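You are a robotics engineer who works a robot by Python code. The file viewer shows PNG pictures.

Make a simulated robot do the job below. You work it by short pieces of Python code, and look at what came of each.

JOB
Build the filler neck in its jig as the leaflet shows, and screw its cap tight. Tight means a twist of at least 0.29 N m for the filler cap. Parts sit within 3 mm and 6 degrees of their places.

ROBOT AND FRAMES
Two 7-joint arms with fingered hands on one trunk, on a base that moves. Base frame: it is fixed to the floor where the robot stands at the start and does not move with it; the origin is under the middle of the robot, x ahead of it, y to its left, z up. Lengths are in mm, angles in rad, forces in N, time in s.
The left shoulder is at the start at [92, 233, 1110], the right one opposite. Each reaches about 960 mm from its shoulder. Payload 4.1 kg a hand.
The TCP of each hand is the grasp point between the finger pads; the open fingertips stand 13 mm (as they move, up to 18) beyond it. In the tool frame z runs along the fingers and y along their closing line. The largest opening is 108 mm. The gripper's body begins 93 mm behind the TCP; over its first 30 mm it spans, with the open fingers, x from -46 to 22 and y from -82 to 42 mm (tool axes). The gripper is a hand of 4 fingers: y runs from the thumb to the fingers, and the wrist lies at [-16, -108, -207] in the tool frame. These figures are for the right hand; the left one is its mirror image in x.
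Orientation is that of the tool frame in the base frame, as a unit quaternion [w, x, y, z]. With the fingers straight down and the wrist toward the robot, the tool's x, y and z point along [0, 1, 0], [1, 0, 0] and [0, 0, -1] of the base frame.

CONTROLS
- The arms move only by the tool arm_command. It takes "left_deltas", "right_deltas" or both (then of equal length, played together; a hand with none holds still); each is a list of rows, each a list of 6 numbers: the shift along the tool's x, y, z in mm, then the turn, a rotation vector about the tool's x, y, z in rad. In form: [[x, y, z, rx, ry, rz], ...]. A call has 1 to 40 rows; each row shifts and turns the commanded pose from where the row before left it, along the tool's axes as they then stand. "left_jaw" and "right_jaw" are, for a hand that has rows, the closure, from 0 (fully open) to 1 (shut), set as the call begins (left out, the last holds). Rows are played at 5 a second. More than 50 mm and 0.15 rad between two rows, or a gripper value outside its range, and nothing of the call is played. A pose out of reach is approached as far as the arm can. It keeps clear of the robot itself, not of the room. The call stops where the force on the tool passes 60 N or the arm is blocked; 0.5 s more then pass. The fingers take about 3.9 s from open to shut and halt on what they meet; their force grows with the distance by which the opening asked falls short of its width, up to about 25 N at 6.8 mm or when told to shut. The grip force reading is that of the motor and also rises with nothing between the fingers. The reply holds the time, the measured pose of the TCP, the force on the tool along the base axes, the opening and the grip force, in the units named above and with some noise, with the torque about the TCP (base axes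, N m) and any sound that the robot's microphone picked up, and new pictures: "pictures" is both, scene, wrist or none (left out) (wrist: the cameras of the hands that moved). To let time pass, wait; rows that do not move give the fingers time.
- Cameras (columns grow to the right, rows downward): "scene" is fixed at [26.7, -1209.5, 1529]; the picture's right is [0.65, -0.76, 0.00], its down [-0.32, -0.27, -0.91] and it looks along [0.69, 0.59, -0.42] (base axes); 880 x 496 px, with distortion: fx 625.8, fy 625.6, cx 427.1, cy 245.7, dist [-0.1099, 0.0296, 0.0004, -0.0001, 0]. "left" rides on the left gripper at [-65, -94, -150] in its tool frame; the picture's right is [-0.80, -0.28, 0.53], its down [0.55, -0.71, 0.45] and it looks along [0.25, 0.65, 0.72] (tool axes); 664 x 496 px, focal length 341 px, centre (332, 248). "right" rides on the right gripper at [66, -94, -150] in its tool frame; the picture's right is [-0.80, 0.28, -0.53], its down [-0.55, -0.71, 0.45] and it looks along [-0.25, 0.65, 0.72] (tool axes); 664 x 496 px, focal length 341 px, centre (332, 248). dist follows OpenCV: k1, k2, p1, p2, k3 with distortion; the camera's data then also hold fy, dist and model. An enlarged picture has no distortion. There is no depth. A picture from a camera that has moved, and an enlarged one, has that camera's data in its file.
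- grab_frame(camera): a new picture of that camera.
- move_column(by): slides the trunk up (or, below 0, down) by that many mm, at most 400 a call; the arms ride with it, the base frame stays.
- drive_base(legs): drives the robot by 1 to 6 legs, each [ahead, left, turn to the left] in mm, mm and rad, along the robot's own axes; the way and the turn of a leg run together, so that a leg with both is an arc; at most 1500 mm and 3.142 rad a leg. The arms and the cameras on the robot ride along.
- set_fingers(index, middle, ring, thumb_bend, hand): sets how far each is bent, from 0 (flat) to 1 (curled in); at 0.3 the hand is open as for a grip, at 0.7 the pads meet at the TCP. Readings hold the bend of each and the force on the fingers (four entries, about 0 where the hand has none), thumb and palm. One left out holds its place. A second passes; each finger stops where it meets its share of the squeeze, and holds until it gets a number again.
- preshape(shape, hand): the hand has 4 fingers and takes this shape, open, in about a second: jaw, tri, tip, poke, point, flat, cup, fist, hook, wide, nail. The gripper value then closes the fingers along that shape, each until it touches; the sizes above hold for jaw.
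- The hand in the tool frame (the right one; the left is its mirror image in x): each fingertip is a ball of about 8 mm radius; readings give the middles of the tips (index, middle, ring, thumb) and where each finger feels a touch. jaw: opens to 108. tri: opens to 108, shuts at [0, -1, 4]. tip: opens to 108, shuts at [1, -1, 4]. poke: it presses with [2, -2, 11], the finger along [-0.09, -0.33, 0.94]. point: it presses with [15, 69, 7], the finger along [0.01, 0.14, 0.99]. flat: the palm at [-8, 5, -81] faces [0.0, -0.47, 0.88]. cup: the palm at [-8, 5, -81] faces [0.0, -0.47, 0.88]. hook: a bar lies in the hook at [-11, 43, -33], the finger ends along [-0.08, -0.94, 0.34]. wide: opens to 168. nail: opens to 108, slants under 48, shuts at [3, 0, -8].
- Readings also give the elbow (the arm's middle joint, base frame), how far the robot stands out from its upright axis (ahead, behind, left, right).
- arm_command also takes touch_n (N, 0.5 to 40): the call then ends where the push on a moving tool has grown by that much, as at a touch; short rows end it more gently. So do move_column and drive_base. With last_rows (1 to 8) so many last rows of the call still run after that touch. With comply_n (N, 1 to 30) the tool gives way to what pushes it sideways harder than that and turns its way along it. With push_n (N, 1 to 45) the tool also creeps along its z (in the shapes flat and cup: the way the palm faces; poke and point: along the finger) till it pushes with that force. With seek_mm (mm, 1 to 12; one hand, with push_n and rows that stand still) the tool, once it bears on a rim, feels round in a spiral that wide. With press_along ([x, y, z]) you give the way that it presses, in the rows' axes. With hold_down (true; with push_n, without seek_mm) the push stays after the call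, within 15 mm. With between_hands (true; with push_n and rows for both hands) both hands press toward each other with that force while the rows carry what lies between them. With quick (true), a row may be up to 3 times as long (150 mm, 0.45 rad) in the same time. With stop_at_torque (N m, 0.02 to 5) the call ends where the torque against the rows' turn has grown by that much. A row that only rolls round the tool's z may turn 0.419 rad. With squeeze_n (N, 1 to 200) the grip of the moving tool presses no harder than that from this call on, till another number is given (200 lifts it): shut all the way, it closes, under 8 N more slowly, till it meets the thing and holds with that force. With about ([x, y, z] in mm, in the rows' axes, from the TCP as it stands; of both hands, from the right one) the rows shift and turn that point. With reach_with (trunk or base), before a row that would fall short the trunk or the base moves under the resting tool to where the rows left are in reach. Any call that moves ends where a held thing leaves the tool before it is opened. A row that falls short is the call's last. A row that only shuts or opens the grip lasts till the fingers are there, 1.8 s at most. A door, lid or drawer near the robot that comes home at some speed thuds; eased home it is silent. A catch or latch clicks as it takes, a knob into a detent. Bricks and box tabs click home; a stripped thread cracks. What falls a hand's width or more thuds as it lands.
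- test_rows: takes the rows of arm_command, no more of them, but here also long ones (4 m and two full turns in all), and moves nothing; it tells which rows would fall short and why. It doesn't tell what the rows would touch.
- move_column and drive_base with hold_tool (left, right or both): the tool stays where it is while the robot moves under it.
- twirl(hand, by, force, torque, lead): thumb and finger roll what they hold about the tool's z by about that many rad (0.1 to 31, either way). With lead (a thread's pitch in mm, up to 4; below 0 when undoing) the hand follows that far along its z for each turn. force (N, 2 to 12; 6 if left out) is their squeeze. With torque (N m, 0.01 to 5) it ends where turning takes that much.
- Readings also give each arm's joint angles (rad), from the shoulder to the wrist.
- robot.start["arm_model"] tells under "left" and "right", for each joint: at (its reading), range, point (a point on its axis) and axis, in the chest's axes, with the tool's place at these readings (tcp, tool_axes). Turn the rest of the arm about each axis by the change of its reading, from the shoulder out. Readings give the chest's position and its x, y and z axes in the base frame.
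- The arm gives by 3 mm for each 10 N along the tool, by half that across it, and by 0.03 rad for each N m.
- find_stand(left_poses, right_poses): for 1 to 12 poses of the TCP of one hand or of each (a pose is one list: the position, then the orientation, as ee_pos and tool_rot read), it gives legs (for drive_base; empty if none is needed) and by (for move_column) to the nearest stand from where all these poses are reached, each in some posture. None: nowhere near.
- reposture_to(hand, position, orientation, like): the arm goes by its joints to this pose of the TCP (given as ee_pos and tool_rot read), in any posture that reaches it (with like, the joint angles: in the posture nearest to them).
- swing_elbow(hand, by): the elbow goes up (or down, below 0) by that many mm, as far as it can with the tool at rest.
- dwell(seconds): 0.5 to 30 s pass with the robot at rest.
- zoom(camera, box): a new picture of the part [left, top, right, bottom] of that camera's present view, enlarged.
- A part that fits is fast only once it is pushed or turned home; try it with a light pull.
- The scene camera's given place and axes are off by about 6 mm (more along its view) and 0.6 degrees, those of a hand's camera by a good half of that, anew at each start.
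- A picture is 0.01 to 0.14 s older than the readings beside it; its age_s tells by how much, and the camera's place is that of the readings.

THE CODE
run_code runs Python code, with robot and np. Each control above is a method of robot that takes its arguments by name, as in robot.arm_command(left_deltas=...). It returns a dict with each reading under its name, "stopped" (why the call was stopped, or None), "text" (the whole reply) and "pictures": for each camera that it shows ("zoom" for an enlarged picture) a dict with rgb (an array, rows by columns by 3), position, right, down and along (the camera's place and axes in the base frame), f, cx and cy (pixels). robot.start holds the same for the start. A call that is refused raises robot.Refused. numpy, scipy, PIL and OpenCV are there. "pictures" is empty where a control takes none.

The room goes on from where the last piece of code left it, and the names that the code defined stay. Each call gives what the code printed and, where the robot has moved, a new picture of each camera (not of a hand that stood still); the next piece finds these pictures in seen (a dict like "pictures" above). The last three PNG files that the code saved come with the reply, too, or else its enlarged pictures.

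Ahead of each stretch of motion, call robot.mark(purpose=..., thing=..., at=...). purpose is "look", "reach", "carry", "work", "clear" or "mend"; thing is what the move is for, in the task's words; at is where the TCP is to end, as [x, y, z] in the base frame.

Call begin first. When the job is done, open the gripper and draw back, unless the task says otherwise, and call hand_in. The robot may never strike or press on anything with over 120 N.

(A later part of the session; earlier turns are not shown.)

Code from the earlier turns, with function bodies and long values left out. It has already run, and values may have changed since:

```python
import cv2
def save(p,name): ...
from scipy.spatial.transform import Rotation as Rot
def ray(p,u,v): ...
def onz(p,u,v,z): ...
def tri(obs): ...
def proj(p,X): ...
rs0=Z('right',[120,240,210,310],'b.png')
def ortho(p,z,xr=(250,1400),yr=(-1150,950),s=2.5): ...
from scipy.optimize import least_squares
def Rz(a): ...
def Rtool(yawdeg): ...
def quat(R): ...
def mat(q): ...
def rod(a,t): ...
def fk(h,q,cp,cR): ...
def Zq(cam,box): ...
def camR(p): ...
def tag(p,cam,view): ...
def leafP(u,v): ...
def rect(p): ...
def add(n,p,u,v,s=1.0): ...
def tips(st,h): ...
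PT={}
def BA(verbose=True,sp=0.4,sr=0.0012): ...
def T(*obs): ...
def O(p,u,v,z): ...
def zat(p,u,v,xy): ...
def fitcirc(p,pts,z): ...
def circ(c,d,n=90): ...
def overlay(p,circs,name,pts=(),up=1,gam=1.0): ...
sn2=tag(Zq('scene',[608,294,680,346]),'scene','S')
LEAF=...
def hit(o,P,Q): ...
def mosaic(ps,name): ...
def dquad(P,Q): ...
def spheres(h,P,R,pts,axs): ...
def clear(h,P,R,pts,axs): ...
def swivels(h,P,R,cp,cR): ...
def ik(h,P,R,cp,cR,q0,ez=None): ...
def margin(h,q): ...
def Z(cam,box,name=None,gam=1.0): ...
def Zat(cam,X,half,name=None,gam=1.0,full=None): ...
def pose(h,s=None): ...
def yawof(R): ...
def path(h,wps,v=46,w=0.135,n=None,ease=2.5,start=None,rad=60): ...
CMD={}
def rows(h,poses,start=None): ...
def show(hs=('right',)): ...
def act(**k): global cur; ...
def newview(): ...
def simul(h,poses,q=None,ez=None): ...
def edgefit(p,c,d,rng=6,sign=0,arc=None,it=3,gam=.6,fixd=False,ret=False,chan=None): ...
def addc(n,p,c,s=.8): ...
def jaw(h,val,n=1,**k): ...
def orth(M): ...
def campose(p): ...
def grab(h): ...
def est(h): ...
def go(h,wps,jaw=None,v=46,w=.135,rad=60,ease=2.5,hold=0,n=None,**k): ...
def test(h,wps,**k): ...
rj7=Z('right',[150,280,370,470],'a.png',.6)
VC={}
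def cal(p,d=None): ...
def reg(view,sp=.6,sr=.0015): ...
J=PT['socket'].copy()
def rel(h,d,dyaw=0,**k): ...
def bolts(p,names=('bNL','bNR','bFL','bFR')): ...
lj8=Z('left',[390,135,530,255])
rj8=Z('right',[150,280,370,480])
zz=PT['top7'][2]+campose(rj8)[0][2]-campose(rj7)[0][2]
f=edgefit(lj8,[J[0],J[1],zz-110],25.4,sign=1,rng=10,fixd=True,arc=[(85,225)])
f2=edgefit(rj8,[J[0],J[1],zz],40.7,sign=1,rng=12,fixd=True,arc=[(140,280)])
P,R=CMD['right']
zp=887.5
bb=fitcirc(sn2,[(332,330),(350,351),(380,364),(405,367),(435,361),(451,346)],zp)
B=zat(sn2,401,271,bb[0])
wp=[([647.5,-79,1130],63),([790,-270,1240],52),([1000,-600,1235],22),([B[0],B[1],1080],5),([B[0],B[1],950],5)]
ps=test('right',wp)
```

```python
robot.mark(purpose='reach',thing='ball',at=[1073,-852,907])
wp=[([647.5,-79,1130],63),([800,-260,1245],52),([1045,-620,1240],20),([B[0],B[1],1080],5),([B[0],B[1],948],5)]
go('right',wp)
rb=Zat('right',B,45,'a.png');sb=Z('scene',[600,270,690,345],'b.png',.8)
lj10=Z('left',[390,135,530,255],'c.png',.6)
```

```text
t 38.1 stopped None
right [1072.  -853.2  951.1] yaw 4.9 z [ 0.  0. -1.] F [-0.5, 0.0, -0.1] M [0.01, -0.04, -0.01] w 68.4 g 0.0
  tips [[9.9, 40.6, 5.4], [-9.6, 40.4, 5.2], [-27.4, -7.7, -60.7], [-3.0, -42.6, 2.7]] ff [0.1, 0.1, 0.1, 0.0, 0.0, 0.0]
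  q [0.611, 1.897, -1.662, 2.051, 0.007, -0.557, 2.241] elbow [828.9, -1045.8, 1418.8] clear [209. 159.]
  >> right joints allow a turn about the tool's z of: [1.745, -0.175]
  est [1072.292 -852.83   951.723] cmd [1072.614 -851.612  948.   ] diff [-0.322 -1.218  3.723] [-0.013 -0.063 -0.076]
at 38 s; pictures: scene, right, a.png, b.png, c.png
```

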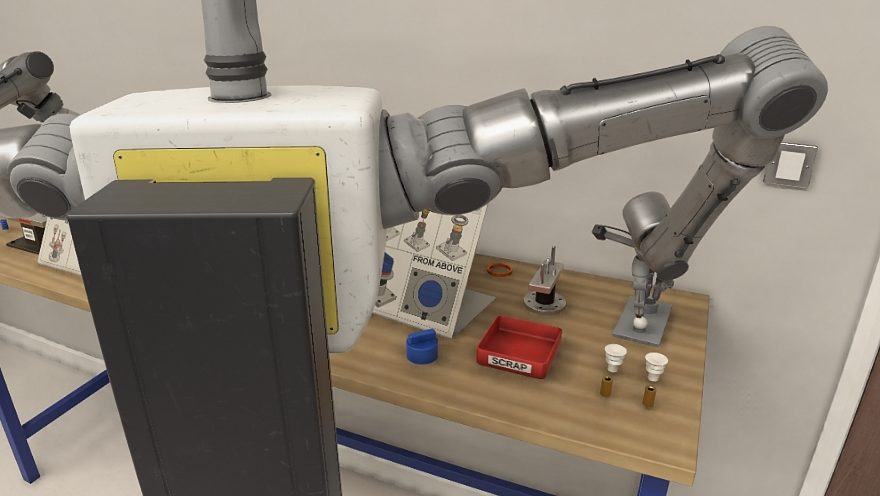

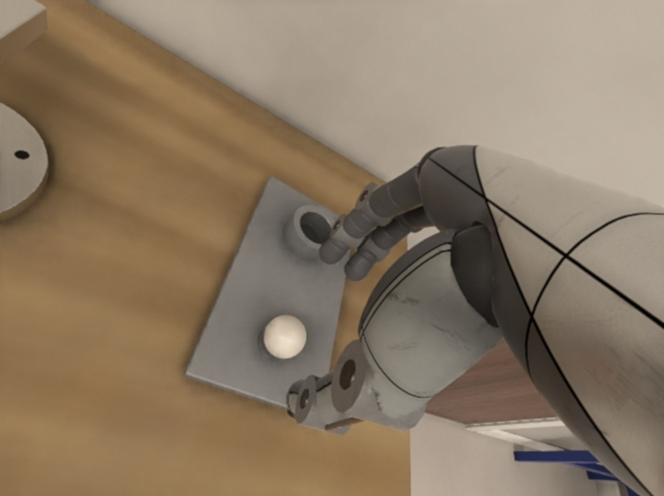

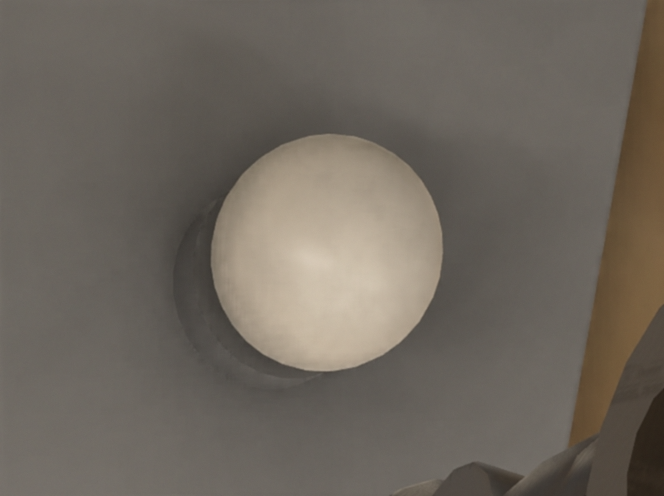

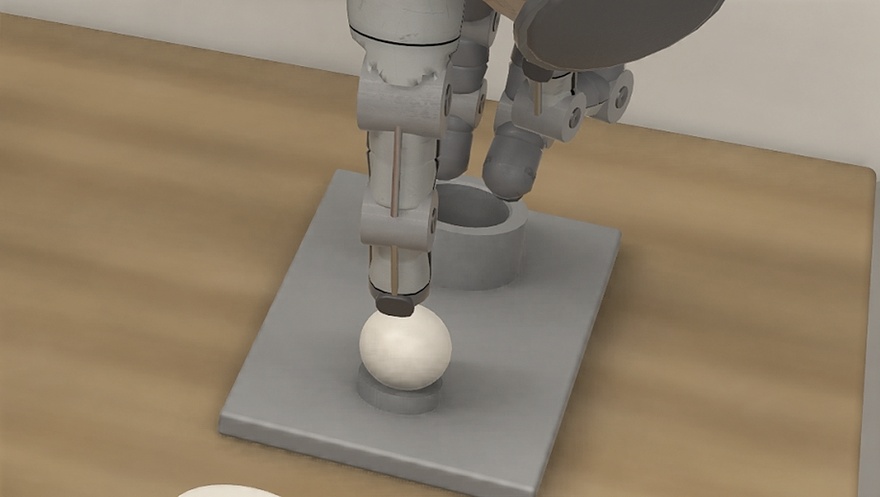

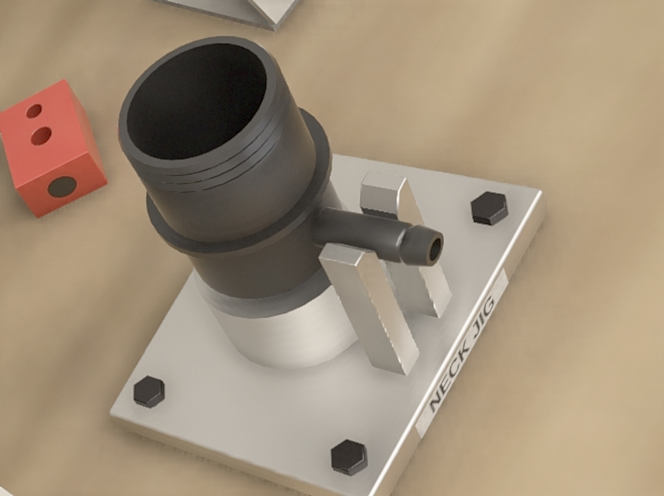

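```python
Bt=T((rb,327,252.5),(sn2,401,271.5));print(Bt);B=Bt[0]
Pc,Rc_=campose(rb);off=Rc_.T@(B-Pc);print('ball in tool',off)
d=Rc_@(off-np.array([0,-1.2,3.3]));print(d)
rel('right',d+[0,0,.5],v=16,ease=1.5,jaw=.56,hold=1)
rb2=Zat('right',B,70,'a.png',.8);sb2=Z('scene',[605,285,685,345],'b.png',.8);Pc,Rc_=campose(rb2);print(Rc_.T@(B-Pc))
```

```text
(array([1072.332, -851.552,  903.292]), [0.2, 0.2])
ball in tool [ 0.959 -0.279 49.053]
[  0.936   1.013 -45.751]
t 39.4 stopped None
right [1073.  -850.9  907.9] yaw 4.9 z [ 0.001 -0.001 -1.   ] F [0.5, 0.6, 0.2] M [0.01, 0.02, 0.01] w 48.1 g 0.1
  tips [[9.0, 31.2, 4.1], [-9.8, 31.2, 4.5], [-27.4, -7.7, -60.7], [-3.4, -31.3, 2.0]] ff [0.0, 0.1, 0.1, 0.0, 0.0, 0.1]
  q [0.557, 1.796, -1.662, 1.96, -0.089, -0.569, 2.337] elbow [845.8, -1039.3, 1389.8] clear [208. 157.]
  >> right joints allow a turn about the tool's z of: [1.745, -0.349]
  est [1072.927 -850.457  908.352] cmd [1073.55  -850.599  902.749] diff [-0.623  0.142  5.603] [-0.04  -0.128 -0.052]
[-1.485 -0.67   5.51 ]
at 39 s; pictures: scene, right, a.png, b.png
```

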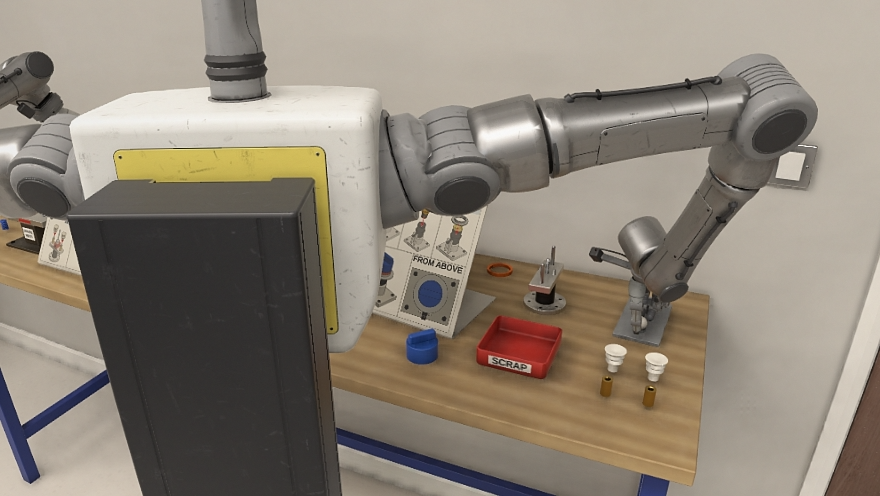

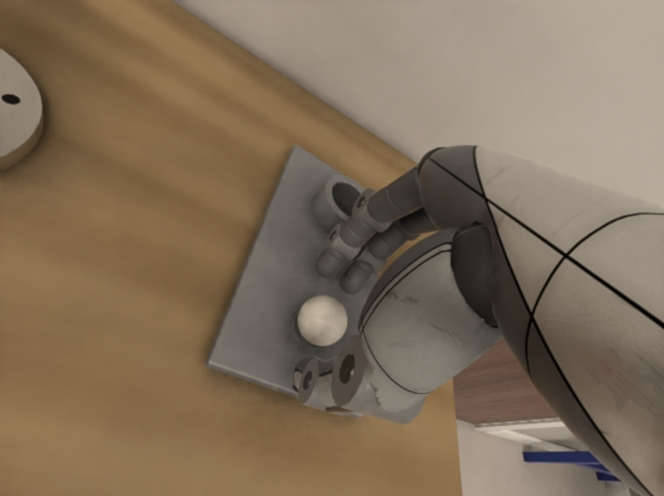

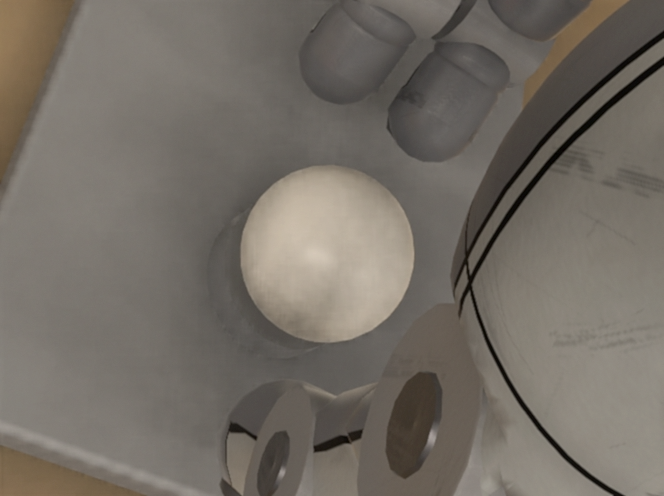

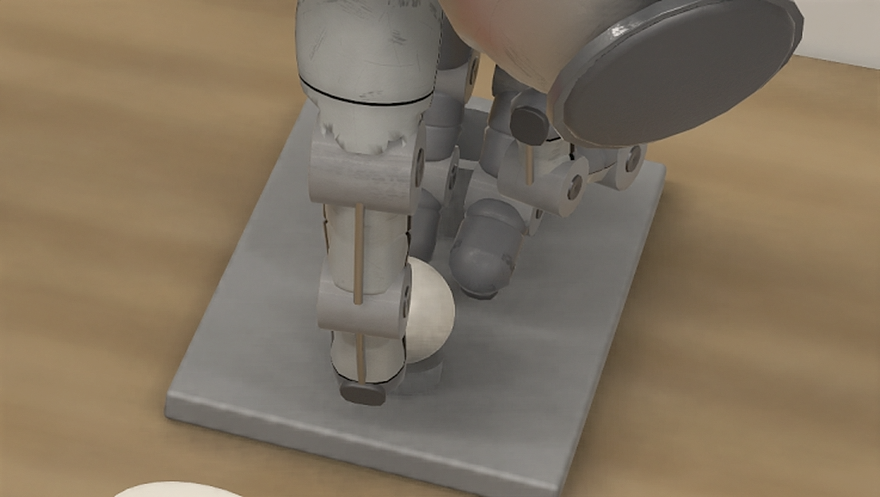

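```python
rel('right',[.2,-1.0,-2.6],jaw=1,hold=9,squeeze_n=8)
rb3=Zat('right',B,70,'a.png',.8);sb3=Z('scene',[605,285,685,345],'b.png',.8)
```

```text
t 41.9 stopped None
right [1073.  -851.5  903.3] yaw 4.9 z [ 0.001 -0.001 -1.   ] F [0.6, 0.3, 0.3] M [-0.07, 0.03, -0.04] w 17.8 g 8.3
  tips [[10.0, 12.7, 3.7], [-8.8, 13.2, 4.3], [-27.4, -8.1, -67.2], [-0.2, -21.4, 2.4]] ff [4.4, 3.2, 0.0, 0.1, 7.5, 0.0]
  q [0.548, 1.789, -1.66, 1.95, -0.103, -0.567, 2.349] elbow [849.6, -1041.7, 1386.6] clear [210. 157.]
  >> left_mean force: [0.11, -0.1, 0.09]
  >> right_mean force: [0.41, -0.09, 0.01]
  >> right_touch: [[7.9, 9.3, 3.2], [-6.3, 8.2, 2.0], -, [-0.3, -14.4, 2.2]]
  >> right joints allow a turn about the tool's z of: [1.745, -0.349]
  est [1073.206 -851.52   904.514] cmd [1073.75  -851.599  900.149] diff [-0.544  0.079  4.366] [-0.08  -0.141 -0.057]
at 42 s; pictures: scene, right, a.png, b.png
```

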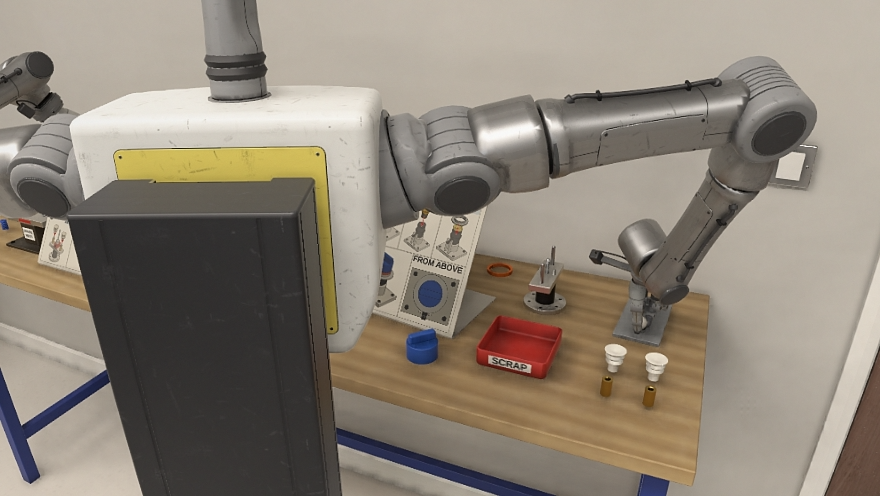

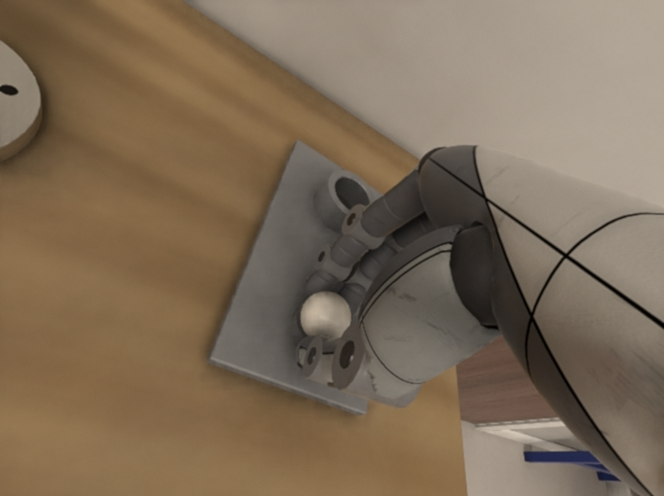

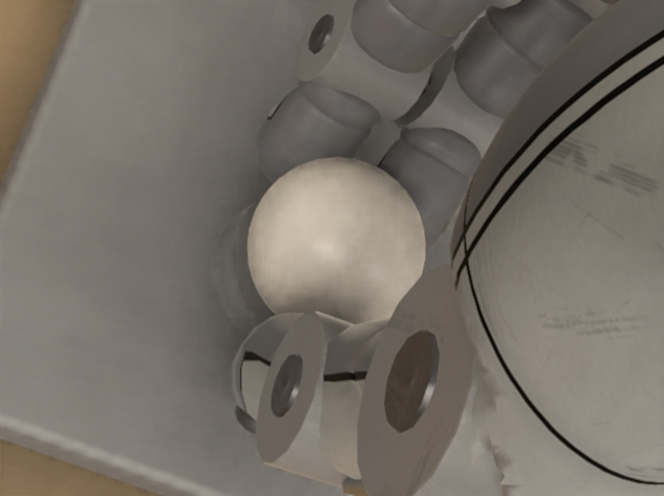

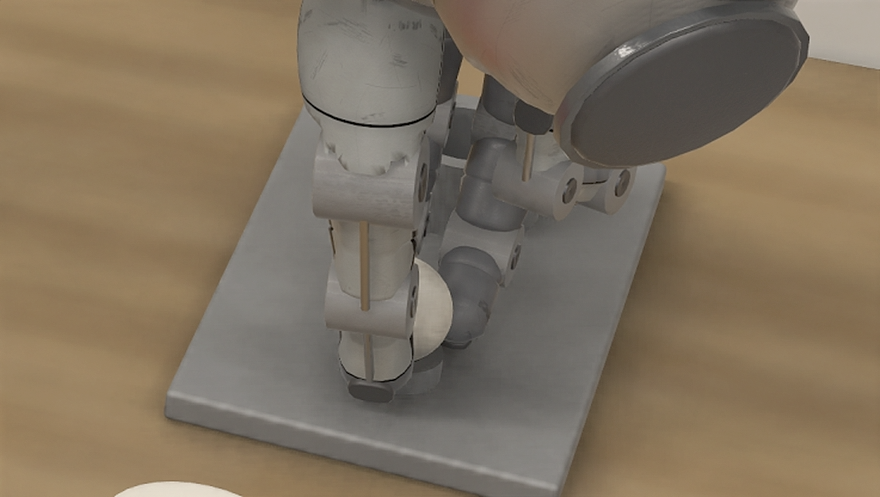

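```python
print(bolts(lj10),reg(lj10['view']))
f=edgefit(lj10,[J[0],J[1],1000.5],40.6,sign=1,rng=8);print(f);NT=f[0]
robot.mark(purpose='carry',thing='ball',at=[646,-77,1017])
tg=NT-Rtool(63)@[0,-2.5,0]
P,R=CMD['right']
wp=[([P[0],P[1],1080],5),([1045,-620,1235],20),([800,-260,1235],52),([tg[0],tg[1],1120],63),([tg[0],tg[1],1024],63)]
go('right',wp,ease=3.5)
lj11=Z('left',[370,100,530,255],'a.png',.6);rj11=Z('right',[150,250,380,480],'b.png',.6)
```

```text
[('bNL', [5.3, -0.3], np.float64(1.21)), ('bNR', [5.4, -0.6], np.float64(1.21)), ('bFL', [5.1, -0.3], np.float64(1.23)), ('bFR', 'rej', np.float64(0.59))] ('L10', array([-0.59,  0.03,  0.17]), array([-0.01, -0.11, -0.  ]), 0.5)
(array([ 646.493,  -80.387, 1000.5  ]), 40.8, '120/120')
t 48.9 stopped None
right [ 648.   -78.3 1022.4] yaw 62.6 z [ 0.006  0.001 -1.   ] F [-0.1, 0.3, -0.6] M [-0.01, -0.03, 0.01] w 17.7 g 8.3
  tips [[10.0, 12.7, 3.7], [-8.8, 13.2, 4.3], [-26.4, -4.2, -71.5], [-0.2, -21.4, 2.4]] ff [4.4, 3.1, 0.0, 0.0, 7.3, 0.0]
  q [1.382, 0.112, -1.447, 1.557, 0.677, -1.319, 1.468] elbow [811.7, -464.4, 1246.4] clear [ 80. 288.]
  >> right_touch: [[6.7, 9.3, 2.5], [-6.0, 7.7, 2.2], -, [-0.6, -15.5, 2.0]]
  >> right joints allow a turn about the tool's z of: [1.047, -1.92]
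  est [ 647.841  -78.378 1022.604] cmd [ 647.628  -78.16  1024.   ] diff [ 0.213 -0.218 -1.396] [ 0.034 -0.398 -0.323]
at 49 s; pictures: scene, right, a.png, b.png
```

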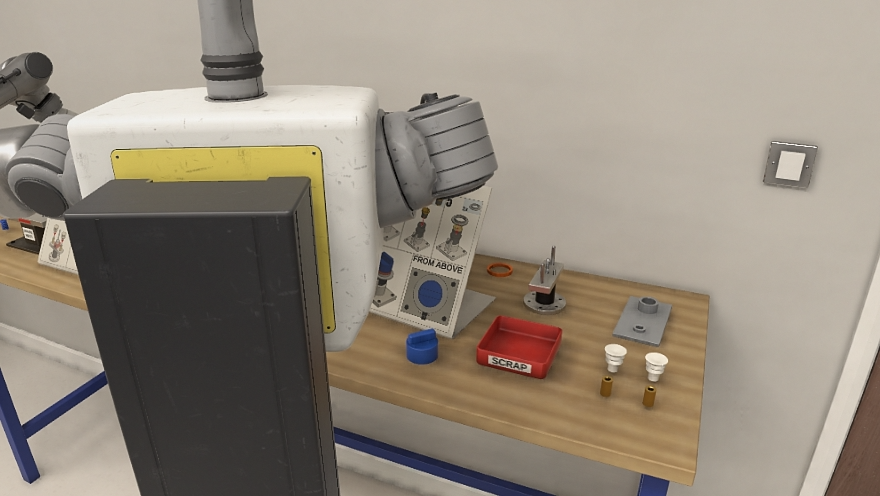

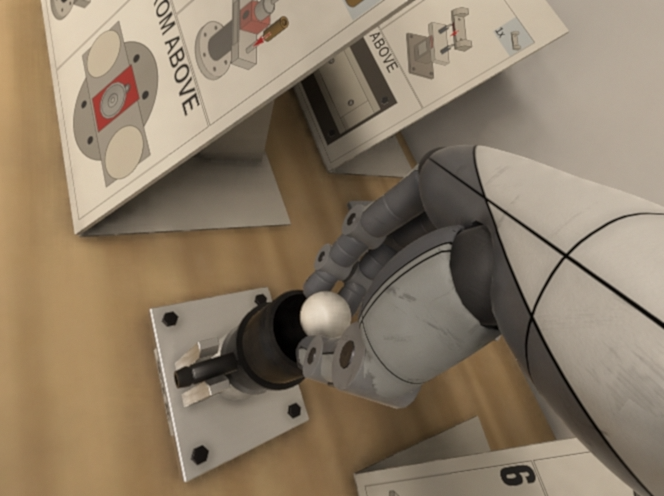

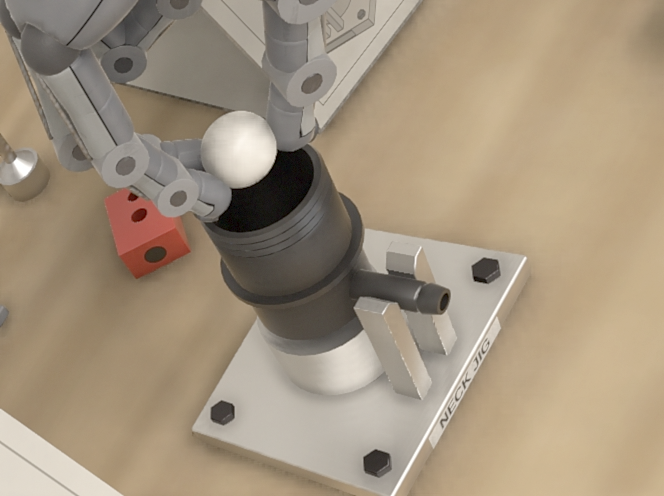

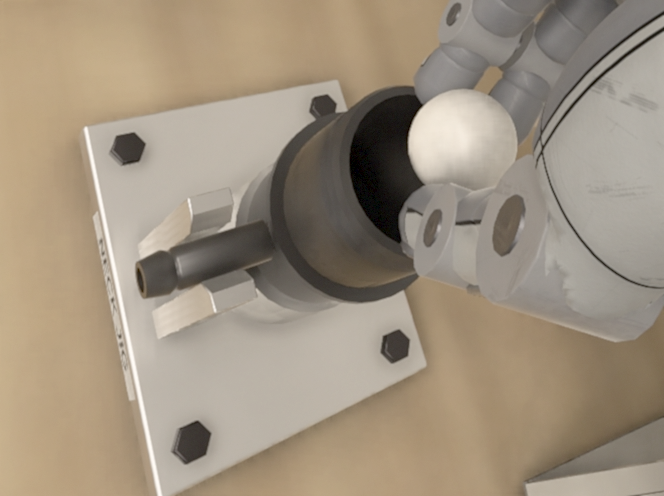

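```python
bolts(lj11);reg(lj11['view']);bolts(rj11);reg(rj11['view'])
b=T((lj11,239,149),(rj11,462.5,143));print(b,b[0]-NT)
print(edgefit(rj11,NT,40.7,sign=1,rng=8,fixd=True,arc=[(70,230)]))
if np.linalg.norm((b[0]-NT)[:2])<4:
    d=NT-b[0];rel('right',[d[0],d[1],-5.5],v=4,ease=.5)
    jaw('right',0.62,n=3)
    lj12=Z('left',[370,100,530,255],'a.png',.6);rj12=Z('right',[150,250,380,480],'b.png',.5)
```

```text
(array([ 644.509,  -79.764, 1023.543]), [0.4, 0.4]) [-1.984  0.624 23.043]
(array([ 645.998,  -79.173, 1000.5  ]), 40.7, '70/80')
t 49.6 stopped None
right [ 651.1  -77.6 1014.7] yaw 62.6 z [ 0.006  0.001 -1.   ] F [-0.5, 0.6, 0.4] M [-0.03, -0.01, 0.0] w 17.7 g 8.0
  tips [[10.0, 12.7, 3.7], [-8.8, 13.2, 4.3], [-26.4, -4.2, -71.5], [-0.2, -21.4, 2.4]] ff [4.3, 3.1, 0.1, 0.0, 7.3, 0.0]
  q [1.37, 0.112, -1.454, 1.55, 0.667, -1.309, 1.468] elbow [807.7, -467.1, 1241.2] clear [ 82. 289.]
  >> right_touch: [[6.1, 8.9, 2.3], [-5.3, 8.0, 2.0], -, [0.0, -15.2, 2.0]]
  >> right joints allow a turn about the tool's z of: [1.047, -1.92]
  est [ 651.194  -77.737 1015.157] cmd [ 649.611  -78.784 1018.5  ] diff [ 1.583  1.047 -3.343] [ 0.077 -0.405 -0.307]
t 51.4 stopped None
right [ 651.   -77.7 1015.1] yaw 62.6 z [ 0.006  0.001 -1.   ] F [0.3, 0.0, 0.4] M [0.01, 0.0, 0.0] w 40.5 g 0.0
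  tips [[9.5, 28.6, 4.2], [-8.4, 28.0, 3.4], [-26.8, -7.7, -60.7], [-1.4, -28.9, 3.3]] ff [0.0, 0.0, 0.0, 0.0, 0.0, 0.0]
  q [1.372, 0.112, -1.454, 1.55, 0.667, -1.309, 1.468] elbow [807.7, -467.1, 1241.2] clear [ 81. 289.]
  >> left_mean force: [0.02, 0.02, -0.02]
  >> right_mean force: [0.02, 0.08, -0.08]
  >> right joints allow a turn about the tool's z of: [1.047, -1.92]
at 51 s; pictures: scene, right, a.png, b.png
```

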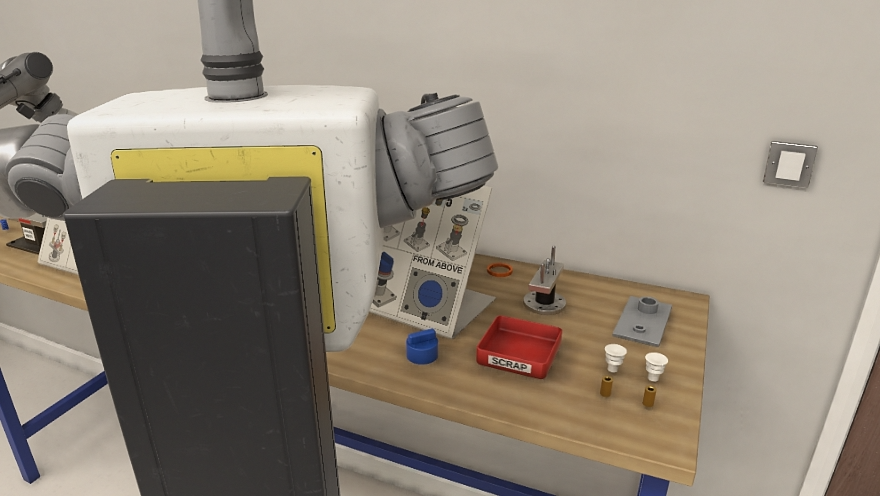

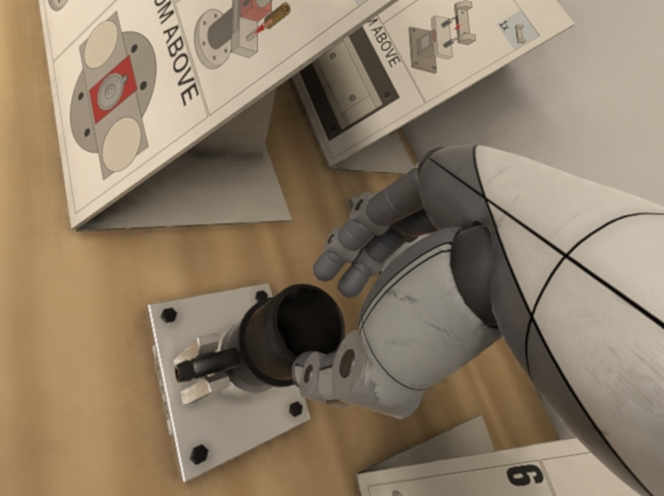

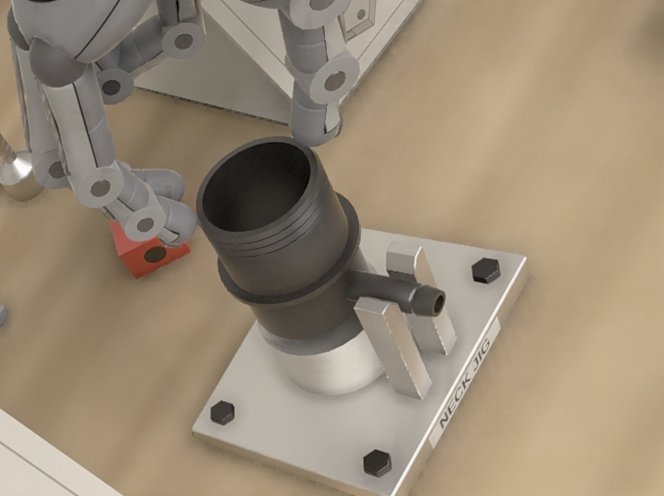

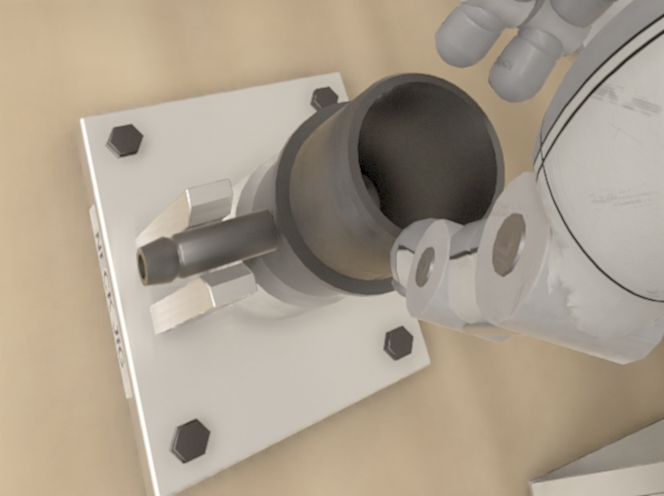

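```python
robot.mark(purpose='clear',thing='ball',at=[650,-78,1068])
rel('right',[0,0,52],jaw=.33,v=25,ease=1.5)
rj13=Zat('right',NT,60,'a.png',.5);L13=grab('left');overlay(L13,[],'b.png')
ST=PT['strainer'].copy();print(ST)
ps=test('right',[([ST[0]+5,ST[1]+40,1050],60),([ST[0],ST[1],1000],58),([ST[0],ST[1],962],58)],rad=40);simul('right',ps[::2]+ps[-1:])
```

```text
t 52.6 stopped None
right [ 649.9  -78.8 1070.7] yaw 62.6 z [ 0.009  0.002 -1.   ] F [0.1, -0.2, -0.2] M [-0.04, 0.02, -0.01] w 74.6 g 0.0
  tips [[9.5, 44.3, 4.8], [-8.7, 44.4, 4.0], [-26.8, -7.7, -60.7], [-5.0, -43.8, 2.9]] ff [0.0, 0.0, 0.0, 0.1, 0.0, 0.0]
  q [1.45, 0.141, -1.388, 1.607, 0.752, -1.372, 1.454] elbow [813.6, -464.8, 1274.0] clear [ 80. 280.]
  >> right joints allow a turn about the tool's z of: [1.047, -1.92]
  est [ 649.613  -77.827 1070.523] cmd [ 649.611  -78.784 1070.5  ] diff [0.002 0.957 0.023] [ 0.147 -0.44  -0.314]
[ 612.588 -281.815  923.911]
8 every row is in reach
right fingertips at the last pose, as now bent (base frame): [[628.0, -240.0, 957.0], [643.0, -249.0, 958.0], [630.0, -303.0, 1022.0], [593.0, -322.0, 959.0]]
right [ 647.  -93. 1069.] e0 m0.57 [ 93. 274.] elb [ 821. -467. 1272.] [ 1.43  0.17 -1.39  1.66  0.74 -1.39  1.47]
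right [ 633. -164. 1060.] e0 m0.48 [ 73. 257.] elb [ 848. -497. 1254.] [ 1.36  0.26 -1.41  1.93  0.67 -1.53  1.61]
right [ 617. -247. 1038.] e0 m0.32 [ 44. 249.] elb [ 866. -528. 1226.] [ 1.27  0.32 -1.48  2.19  0.58 -1.68  1.76]
right [ 613. -282.  977.] e0 m0.30 [ 25. 259.] elb [ 864. -553. 1180.] [ 1.16  0.33 -1.62  2.21  0.41 -1.69  1.82]
right [ 613. -282.  962.] e0 m0.32 [ 24. 261.] elb [ 862. -555. 1173.] [ 1.14  0.33 -1.64  2.19  0.38 -1.66  1.83]
at 53 s; pictures: scene, right, a.png, b.png
```

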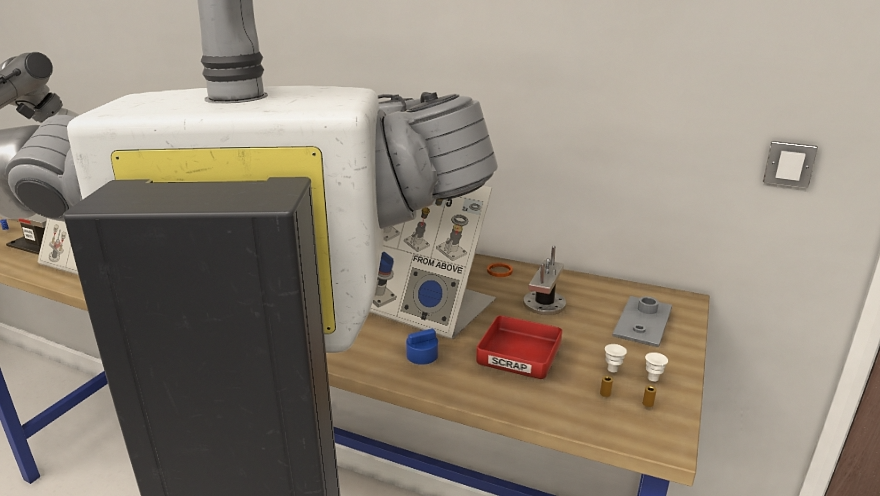

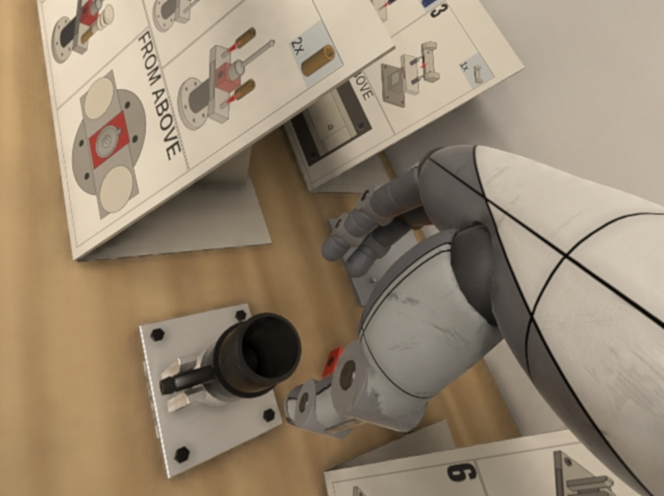

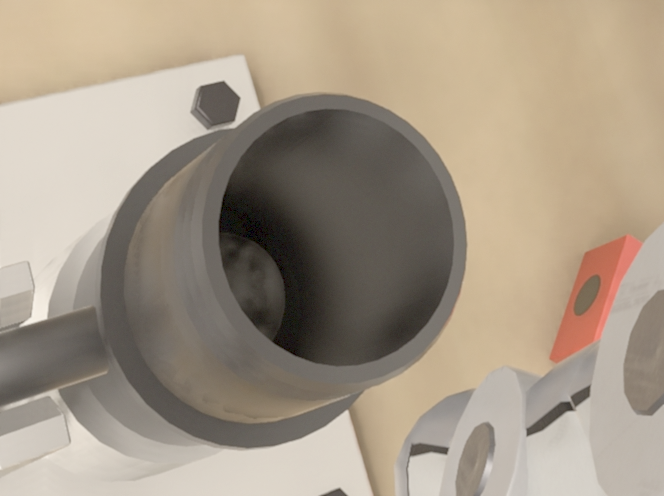

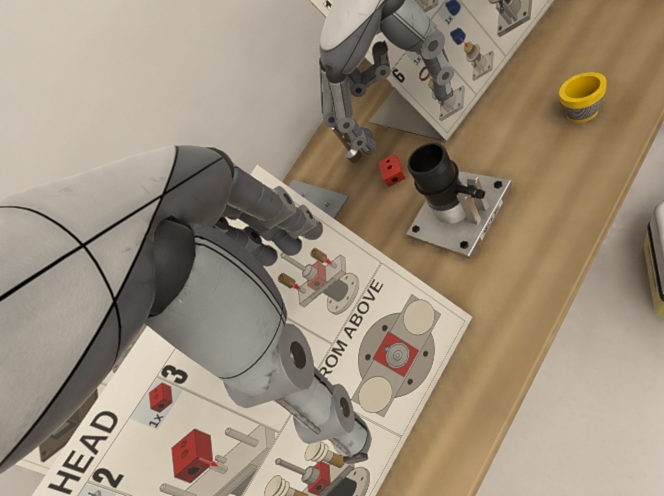

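```python
f=edgefit(rj13,NT,40.7,sign=1,rng=12);print(f)
rs_=[ray(cal(rj13),u,v) for u,v in[(221,232),(255,245),(277,268),(285,298),(275,338)]]
so=least_squares(lambda x:[np.linalg.norm(np.cross(x-o,d))-13.1 for o,d in rs_]+list(.3*(x[:2]-J[:2])),[J[0],J[1],945]);print('ball',so.x,so.fun)
for yw in(30,45):
    ps=test('right',[([ST[0]+5,ST[1]+40,1050],yw+5),([ST[0],ST[1],1000],yw),([ST[0],ST[1],923],yw)],rad=40);simul('right',ps[::2]+ps[-1:])
simul('right',[(np.array([ST[0],ST[1],923]),Rtool(58))],ez=1250)
```

```text
(array([ 647.191,  -79.61 , 1000.5  ]), 42.52, '37/120')
ball [644.929 -79.431 949.605] [ 0.149 -0.193  0.031  0.076 -0.024 -0.057  0.068]
9 every row is in reach
right fingertips at the last pose, as now bent (base frame): [[646.0, -252.0, 918.0], [655.0, -268.0, 919.0], [619.0, -309.0, 983.0], [577.0, -308.0, 920.0]]
right [ 647.  -93. 1069.] e0 m0.56 [ 94. 276.] elb [ 818. -465. 1272.] [ 1.44  0.16 -1.39  1.66  0.74 -1.41  1.51]
right [ 633. -163. 1060.] e0 m0.38 [ 98. 265.] elb [ 834. -477. 1278.] [ 1.44  0.21 -1.46  1.9   0.75 -1.62  1.86]
right [ 618. -244. 1040.] e0 m0.15 [ 91. 262.] elb [ 839. -482. 1272.] [ 1.43  0.23 -1.54  2.13  0.8  -1.85  2.26]
right [ 613. -282.  966.] e0 m0.10 [ 59. 273.] elb [ 832. -499. 1210.] [ 1.28  0.2  -1.68  2.13  0.67 -1.9   2.38]
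right [ 613. -282.  923.] e0 m0.17 [ 55. 281.] elb [ 826. -504. 1188.] [ 1.23  0.18 -1.76  2.05  0.59 -1.84  2.39]
right [ 613. -282.  923.] e0 m0.17 [ 55. 281.] elb [ 826. -504. 1188.] [ 1.23  0.18 -1.76  2.05  0.59 -1.84  2.39]
9 every row is in reach
right fingertips at the last pose, as now bent (base frame): [[637.0, -244.0, 918.0], [650.0, -257.0, 919.0], [625.0, -307.0, 983.0], [585.0, -316.0, 920.0]]
right [ 647.  -93. 1069.] e0 m0.57 [ 93. 275.] elb [ 820. -466. 1272.] [ 1.43  0.16 -1.39  1.66  0.74 -1.39  1.48]
right [ 633. -163. 1060.] e0 m0.43 [ 79. 261.] elb [ 842. -489. 1258.] [ 1.38  0.23 -1.42  1.92  0.69 -1.58  1.7 ]
right [ 618. -244. 1040.] e0 m0.24 [ 62. 253.] elb [ 856. -508. 1245.] [ 1.34  0.28 -1.51  2.17  0.65 -1.77  1.97]
right [ 613. -282.  966.] e0 m0.20 [ 37. 268.] elb [ 848. -531. 1182.] [ 1.18  0.26 -1.65  2.17  0.48 -1.81  2.06]
right [ 613. -282.  923.] e0 m0.26 [ 33. 276.] elb [ 841. -539. 1160.] [ 1.13  0.25 -1.72  2.09  0.4  -1.75  2.06]
right [ 613. -282.  923.] e0 m0.26 [ 33. 276.] elb [ 841. -539. 1160.] [ 1.13  0.25 -1.72  2.09  0.4  -1.75  2.06]
right [ 613. -282.  923.] e0 m0.38 [ 63. 250.] elb [ 860. -511. 1250.] [ 1.38  0.3  -1.93  2.13  0.42 -1.45  2.14]
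at 53 s; pictures: scene
```

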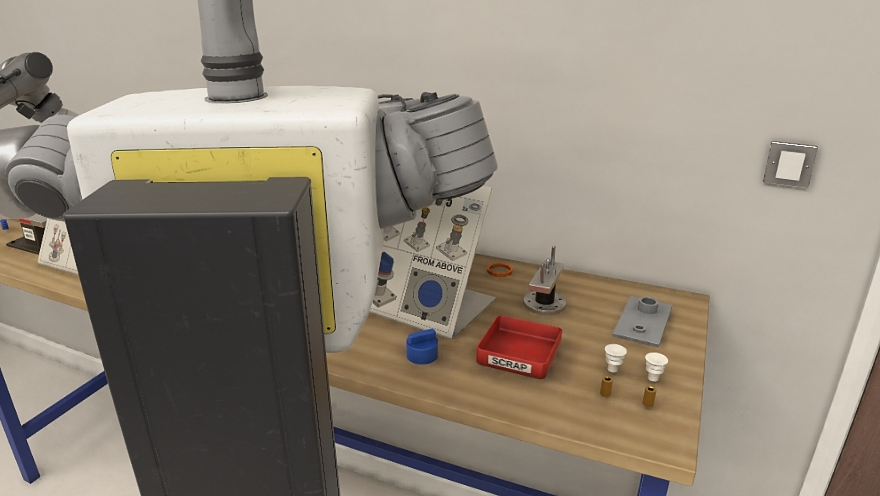

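```python
robot.mark(purpose='reach',thing='strainer',at=[613,-282,923])
# take the constant tilt offset out of the commanded pose
e=est('right');CMD['right']=(CMD['right'][0],Rot.from_rotvec(np.radians([.08,-.41,-.31])).as_matrix()@CMD['right'][1])
go('right',[([ST[0]+5,ST[1]+40,1050],45),([ST[0],ST[1],1005],40),([ST[0],ST[1],955],40)],rad=40)
rs14=Zat('right',ST,70,'a.png',.9);ls14=Zat('left',ST,55,'b.png')
f=edgefit(rs14,ST,35.6,sign=1,rng=12);print(f)
Pc,Rc_=campose(rs14);print(Rc_.T@(f[0]-Pc))
```

```text
t 54.6 stopped None
right [ 611.4 -281.9  957.5] yaw 40.5 z [-0.003 -0.003 -1.   ] F [0.2, 0.3, 0.3] M [-0.01, 0.01, -0.03] w 74.6 g 0.1
  tips [[9.5, 44.3, 4.8], [-8.7, 44.4, 4.0], [-26.8, -7.7, -60.7], [-5.0, -43.8, 2.9]] ff [0.0, 0.0, 0.1, 0.0, 0.0, 0.1]
  q [1.319, 0.237, -1.752, 2.154, 0.592, -1.765, 2.276] elbow [844.7, -508.4, 1224.6] clear [ 60. 264.]
  >> right joints allow a turn about the tool's z of: [0.698, -3.316]
  est [ 610.974 -282.116  957.273] cmd [ 612.588 -281.815  955.   ] diff [-1.614 -0.301  2.273] [-0.204  0.153  0.484]
(array([ 612.576, -282.274,  923.911]), 35.96, '120/120')
[-1.203  1.718 33.13 ]
at 55 s; pictures: scene, right, a.png, b.png
```

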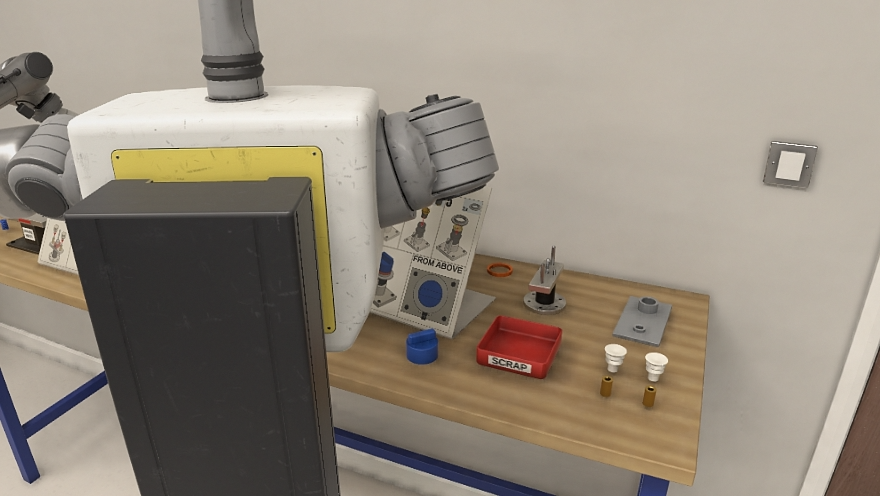

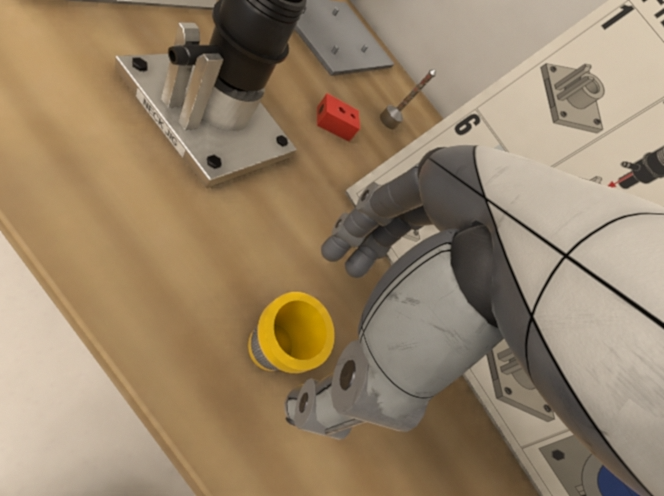

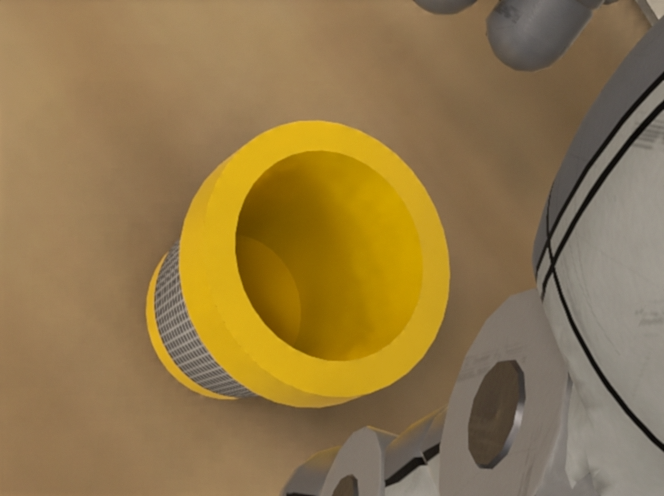

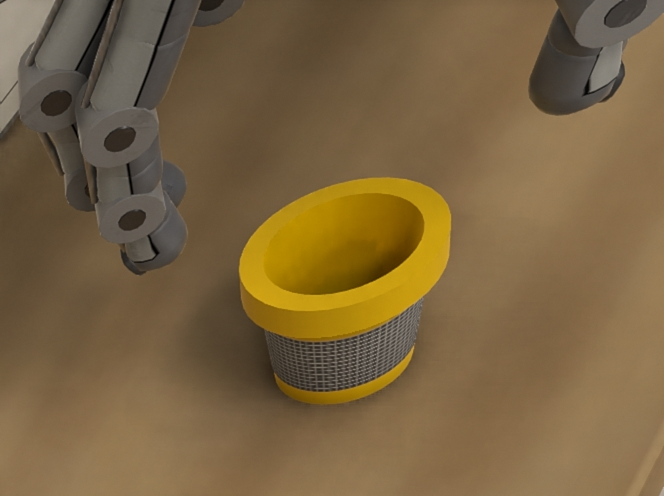

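```python
print(edgefit(ls14,ST-[0,0,10],47,rng=8,arc=[(80,200)],fixd=True),edgefit(ls14,ST,47,rng=5,fixd=True))
STm=f[0];d=Rc_@(Rc_.T@(STm-Pc)-np.array([.2,-1.8,-1.2]));print(d)
rel('right',d,v=12,ease=1.5,jaw=.42,hold=1)
rs15=Zat('right',ST,80,'a.png',.9);ls15=Zat('left',ST,55,'b.png')
Pc,Rc_=campose(rs15);f=edgefit(rs15,ST,35.8,sign=1,rng=12,fixd=True);print(f,Rc_.T@(f[0]-Pc))
```

```text
(array([ 610.97 , -283.118,  913.911]), 47.0, '41/60') (array([ 611.082, -283.192,  923.911]), 47.0, '111/120')
[  3.524   1.07  -34.341]
t 55.6 stopped None
right [ 617.8 -280.9  919.8] yaw 40.5 z [-0.004 -0.005 -1.   ] F [0.0, -0.5, -0.4] M [0.0, 0.02, 0.0] w 63.6 g 0.1
  tips [[9.3, 40.7, 5.7], [-9.6, 40.0, 4.3], [-27.8, -8.1, -59.3], [-4.4, -39.0, 3.4]] ff [0.0, 0.1, 0.0, 0.0, 0.1, 0.0]
  q [1.281, 0.225, -1.819, 2.086, 0.531, -1.703, 2.279] elbow [845.2, -513.8, 1211.1] clear [ 55. 268.]
  >> right joints allow a turn about the tool's z of: [0.873, -3.491]
  est [ 617.796 -280.806  920.875] cmd [ 616.113 -280.746  920.659] diff [ 1.683 -0.061  0.216] [-0.237  0.153  0.439]
(array([ 616.127, -281.575,  923.911]), 35.8, '85/120') [ 0.419 -1.833 -1.957]
at 56 s; pictures: scene, right, a.png, b.png
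```

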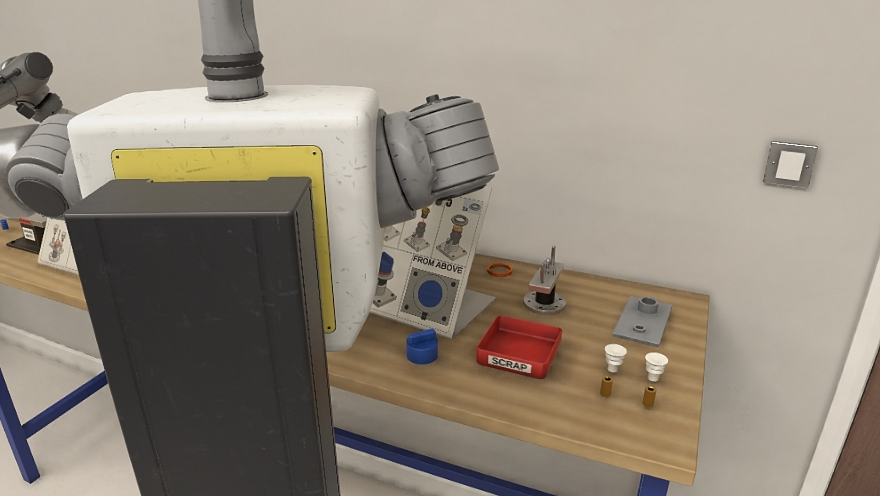

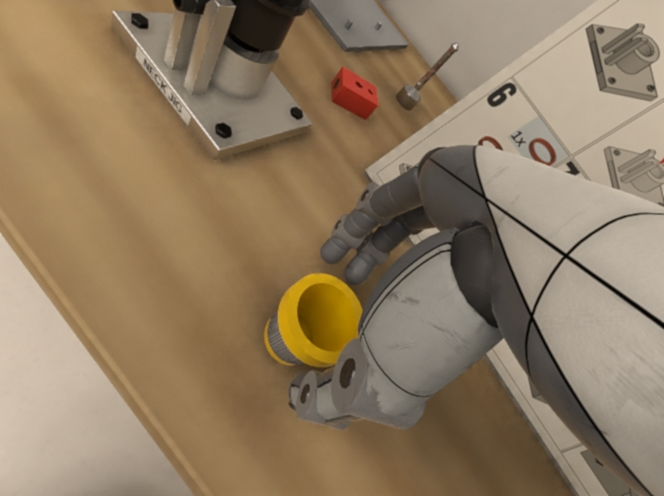

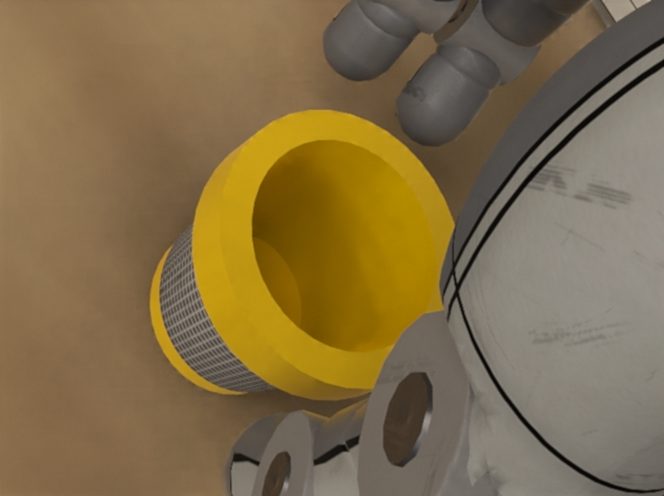

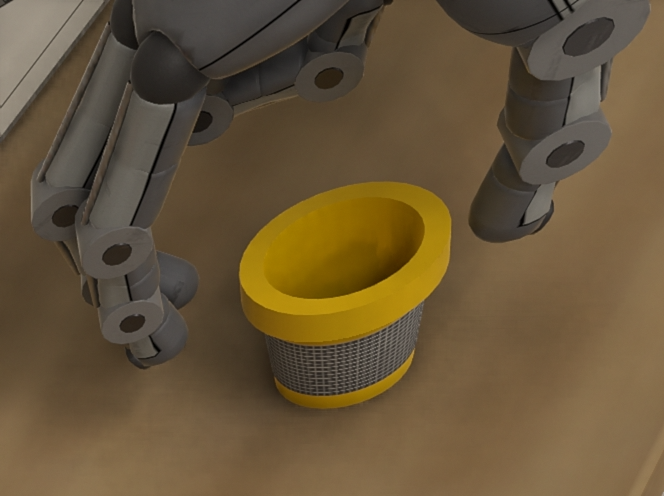

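```python
def circ3(p,U,d,c0):
    q=cal(p);rs_=[ray(q,u,v) for u,v in U];o=rs_[0][0];D=np.array([r[1] for r in rs_])
    def res(x): Pw=o+D*((x[2]-o[2])/D[:,2])[:,None];return np.linalg.norm(Pw[:,:2]-x[:2],axis=1)-d/2
    so=least_squares(res,c0,loss='cauchy',f_scale=.15);return so.x
def intool(p,X):
    q=dict(p);v=VC.get(p['view'],np.zeros(6));q=cal(p,v);q['cam']=p['cam'];P,R=campose(q);return R.T@(np.array(X)-P)
for p in(rs0,rs14,rs15):
    c,d,U=edgefit(p,ST if p is not rs15 else f[0],35.8,sign=1,rng=12,ret=True);X=circ3(p,U,35.72,c);print(c,d,len(U),X,intool(p,X),p['age_s'])
rj15=Z('right',[100,0,330,170]);print(bolts(rj15));addc('strainer',rs15,c);print(reg(rj15['view'],sp=2,sr=.003));print(intool(rs15,ST))
```

```text
[ 613.028 -282.107  923.911] 35.8041623336779 120 [ 612.567 -282.21   924.974] [106.493 105.265 303.952] 0.04
[ 612.577 -282.275  923.911] 35.96422761422618 120 [ 611.819 -282.347  925.133] [-0.769  1.091 31.91 ] 0.035
[ 616.114 -281.8    923.911] 36.23390966564417 108 [ 614.574 -281.936  925.978] [ 1.146 -3.256 -4.021] 0.049
[('bNL', [9.9, -4.4], np.float64(1.19)), ('bNR', [9.4, -4.7], np.float64(1.21)), ('bFL', 'rej', np.float64(2.04)), ('bFR', [8.0, -3.8], np.float64(1.22))]
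('R17', array([-2.52,  1.19,  0.14]), array([0.01, 0.  , 0.07]), 0.7)
[ 1.157 -3.235 -3.934]
at 56 s; pictures: 167_zoom.png
```

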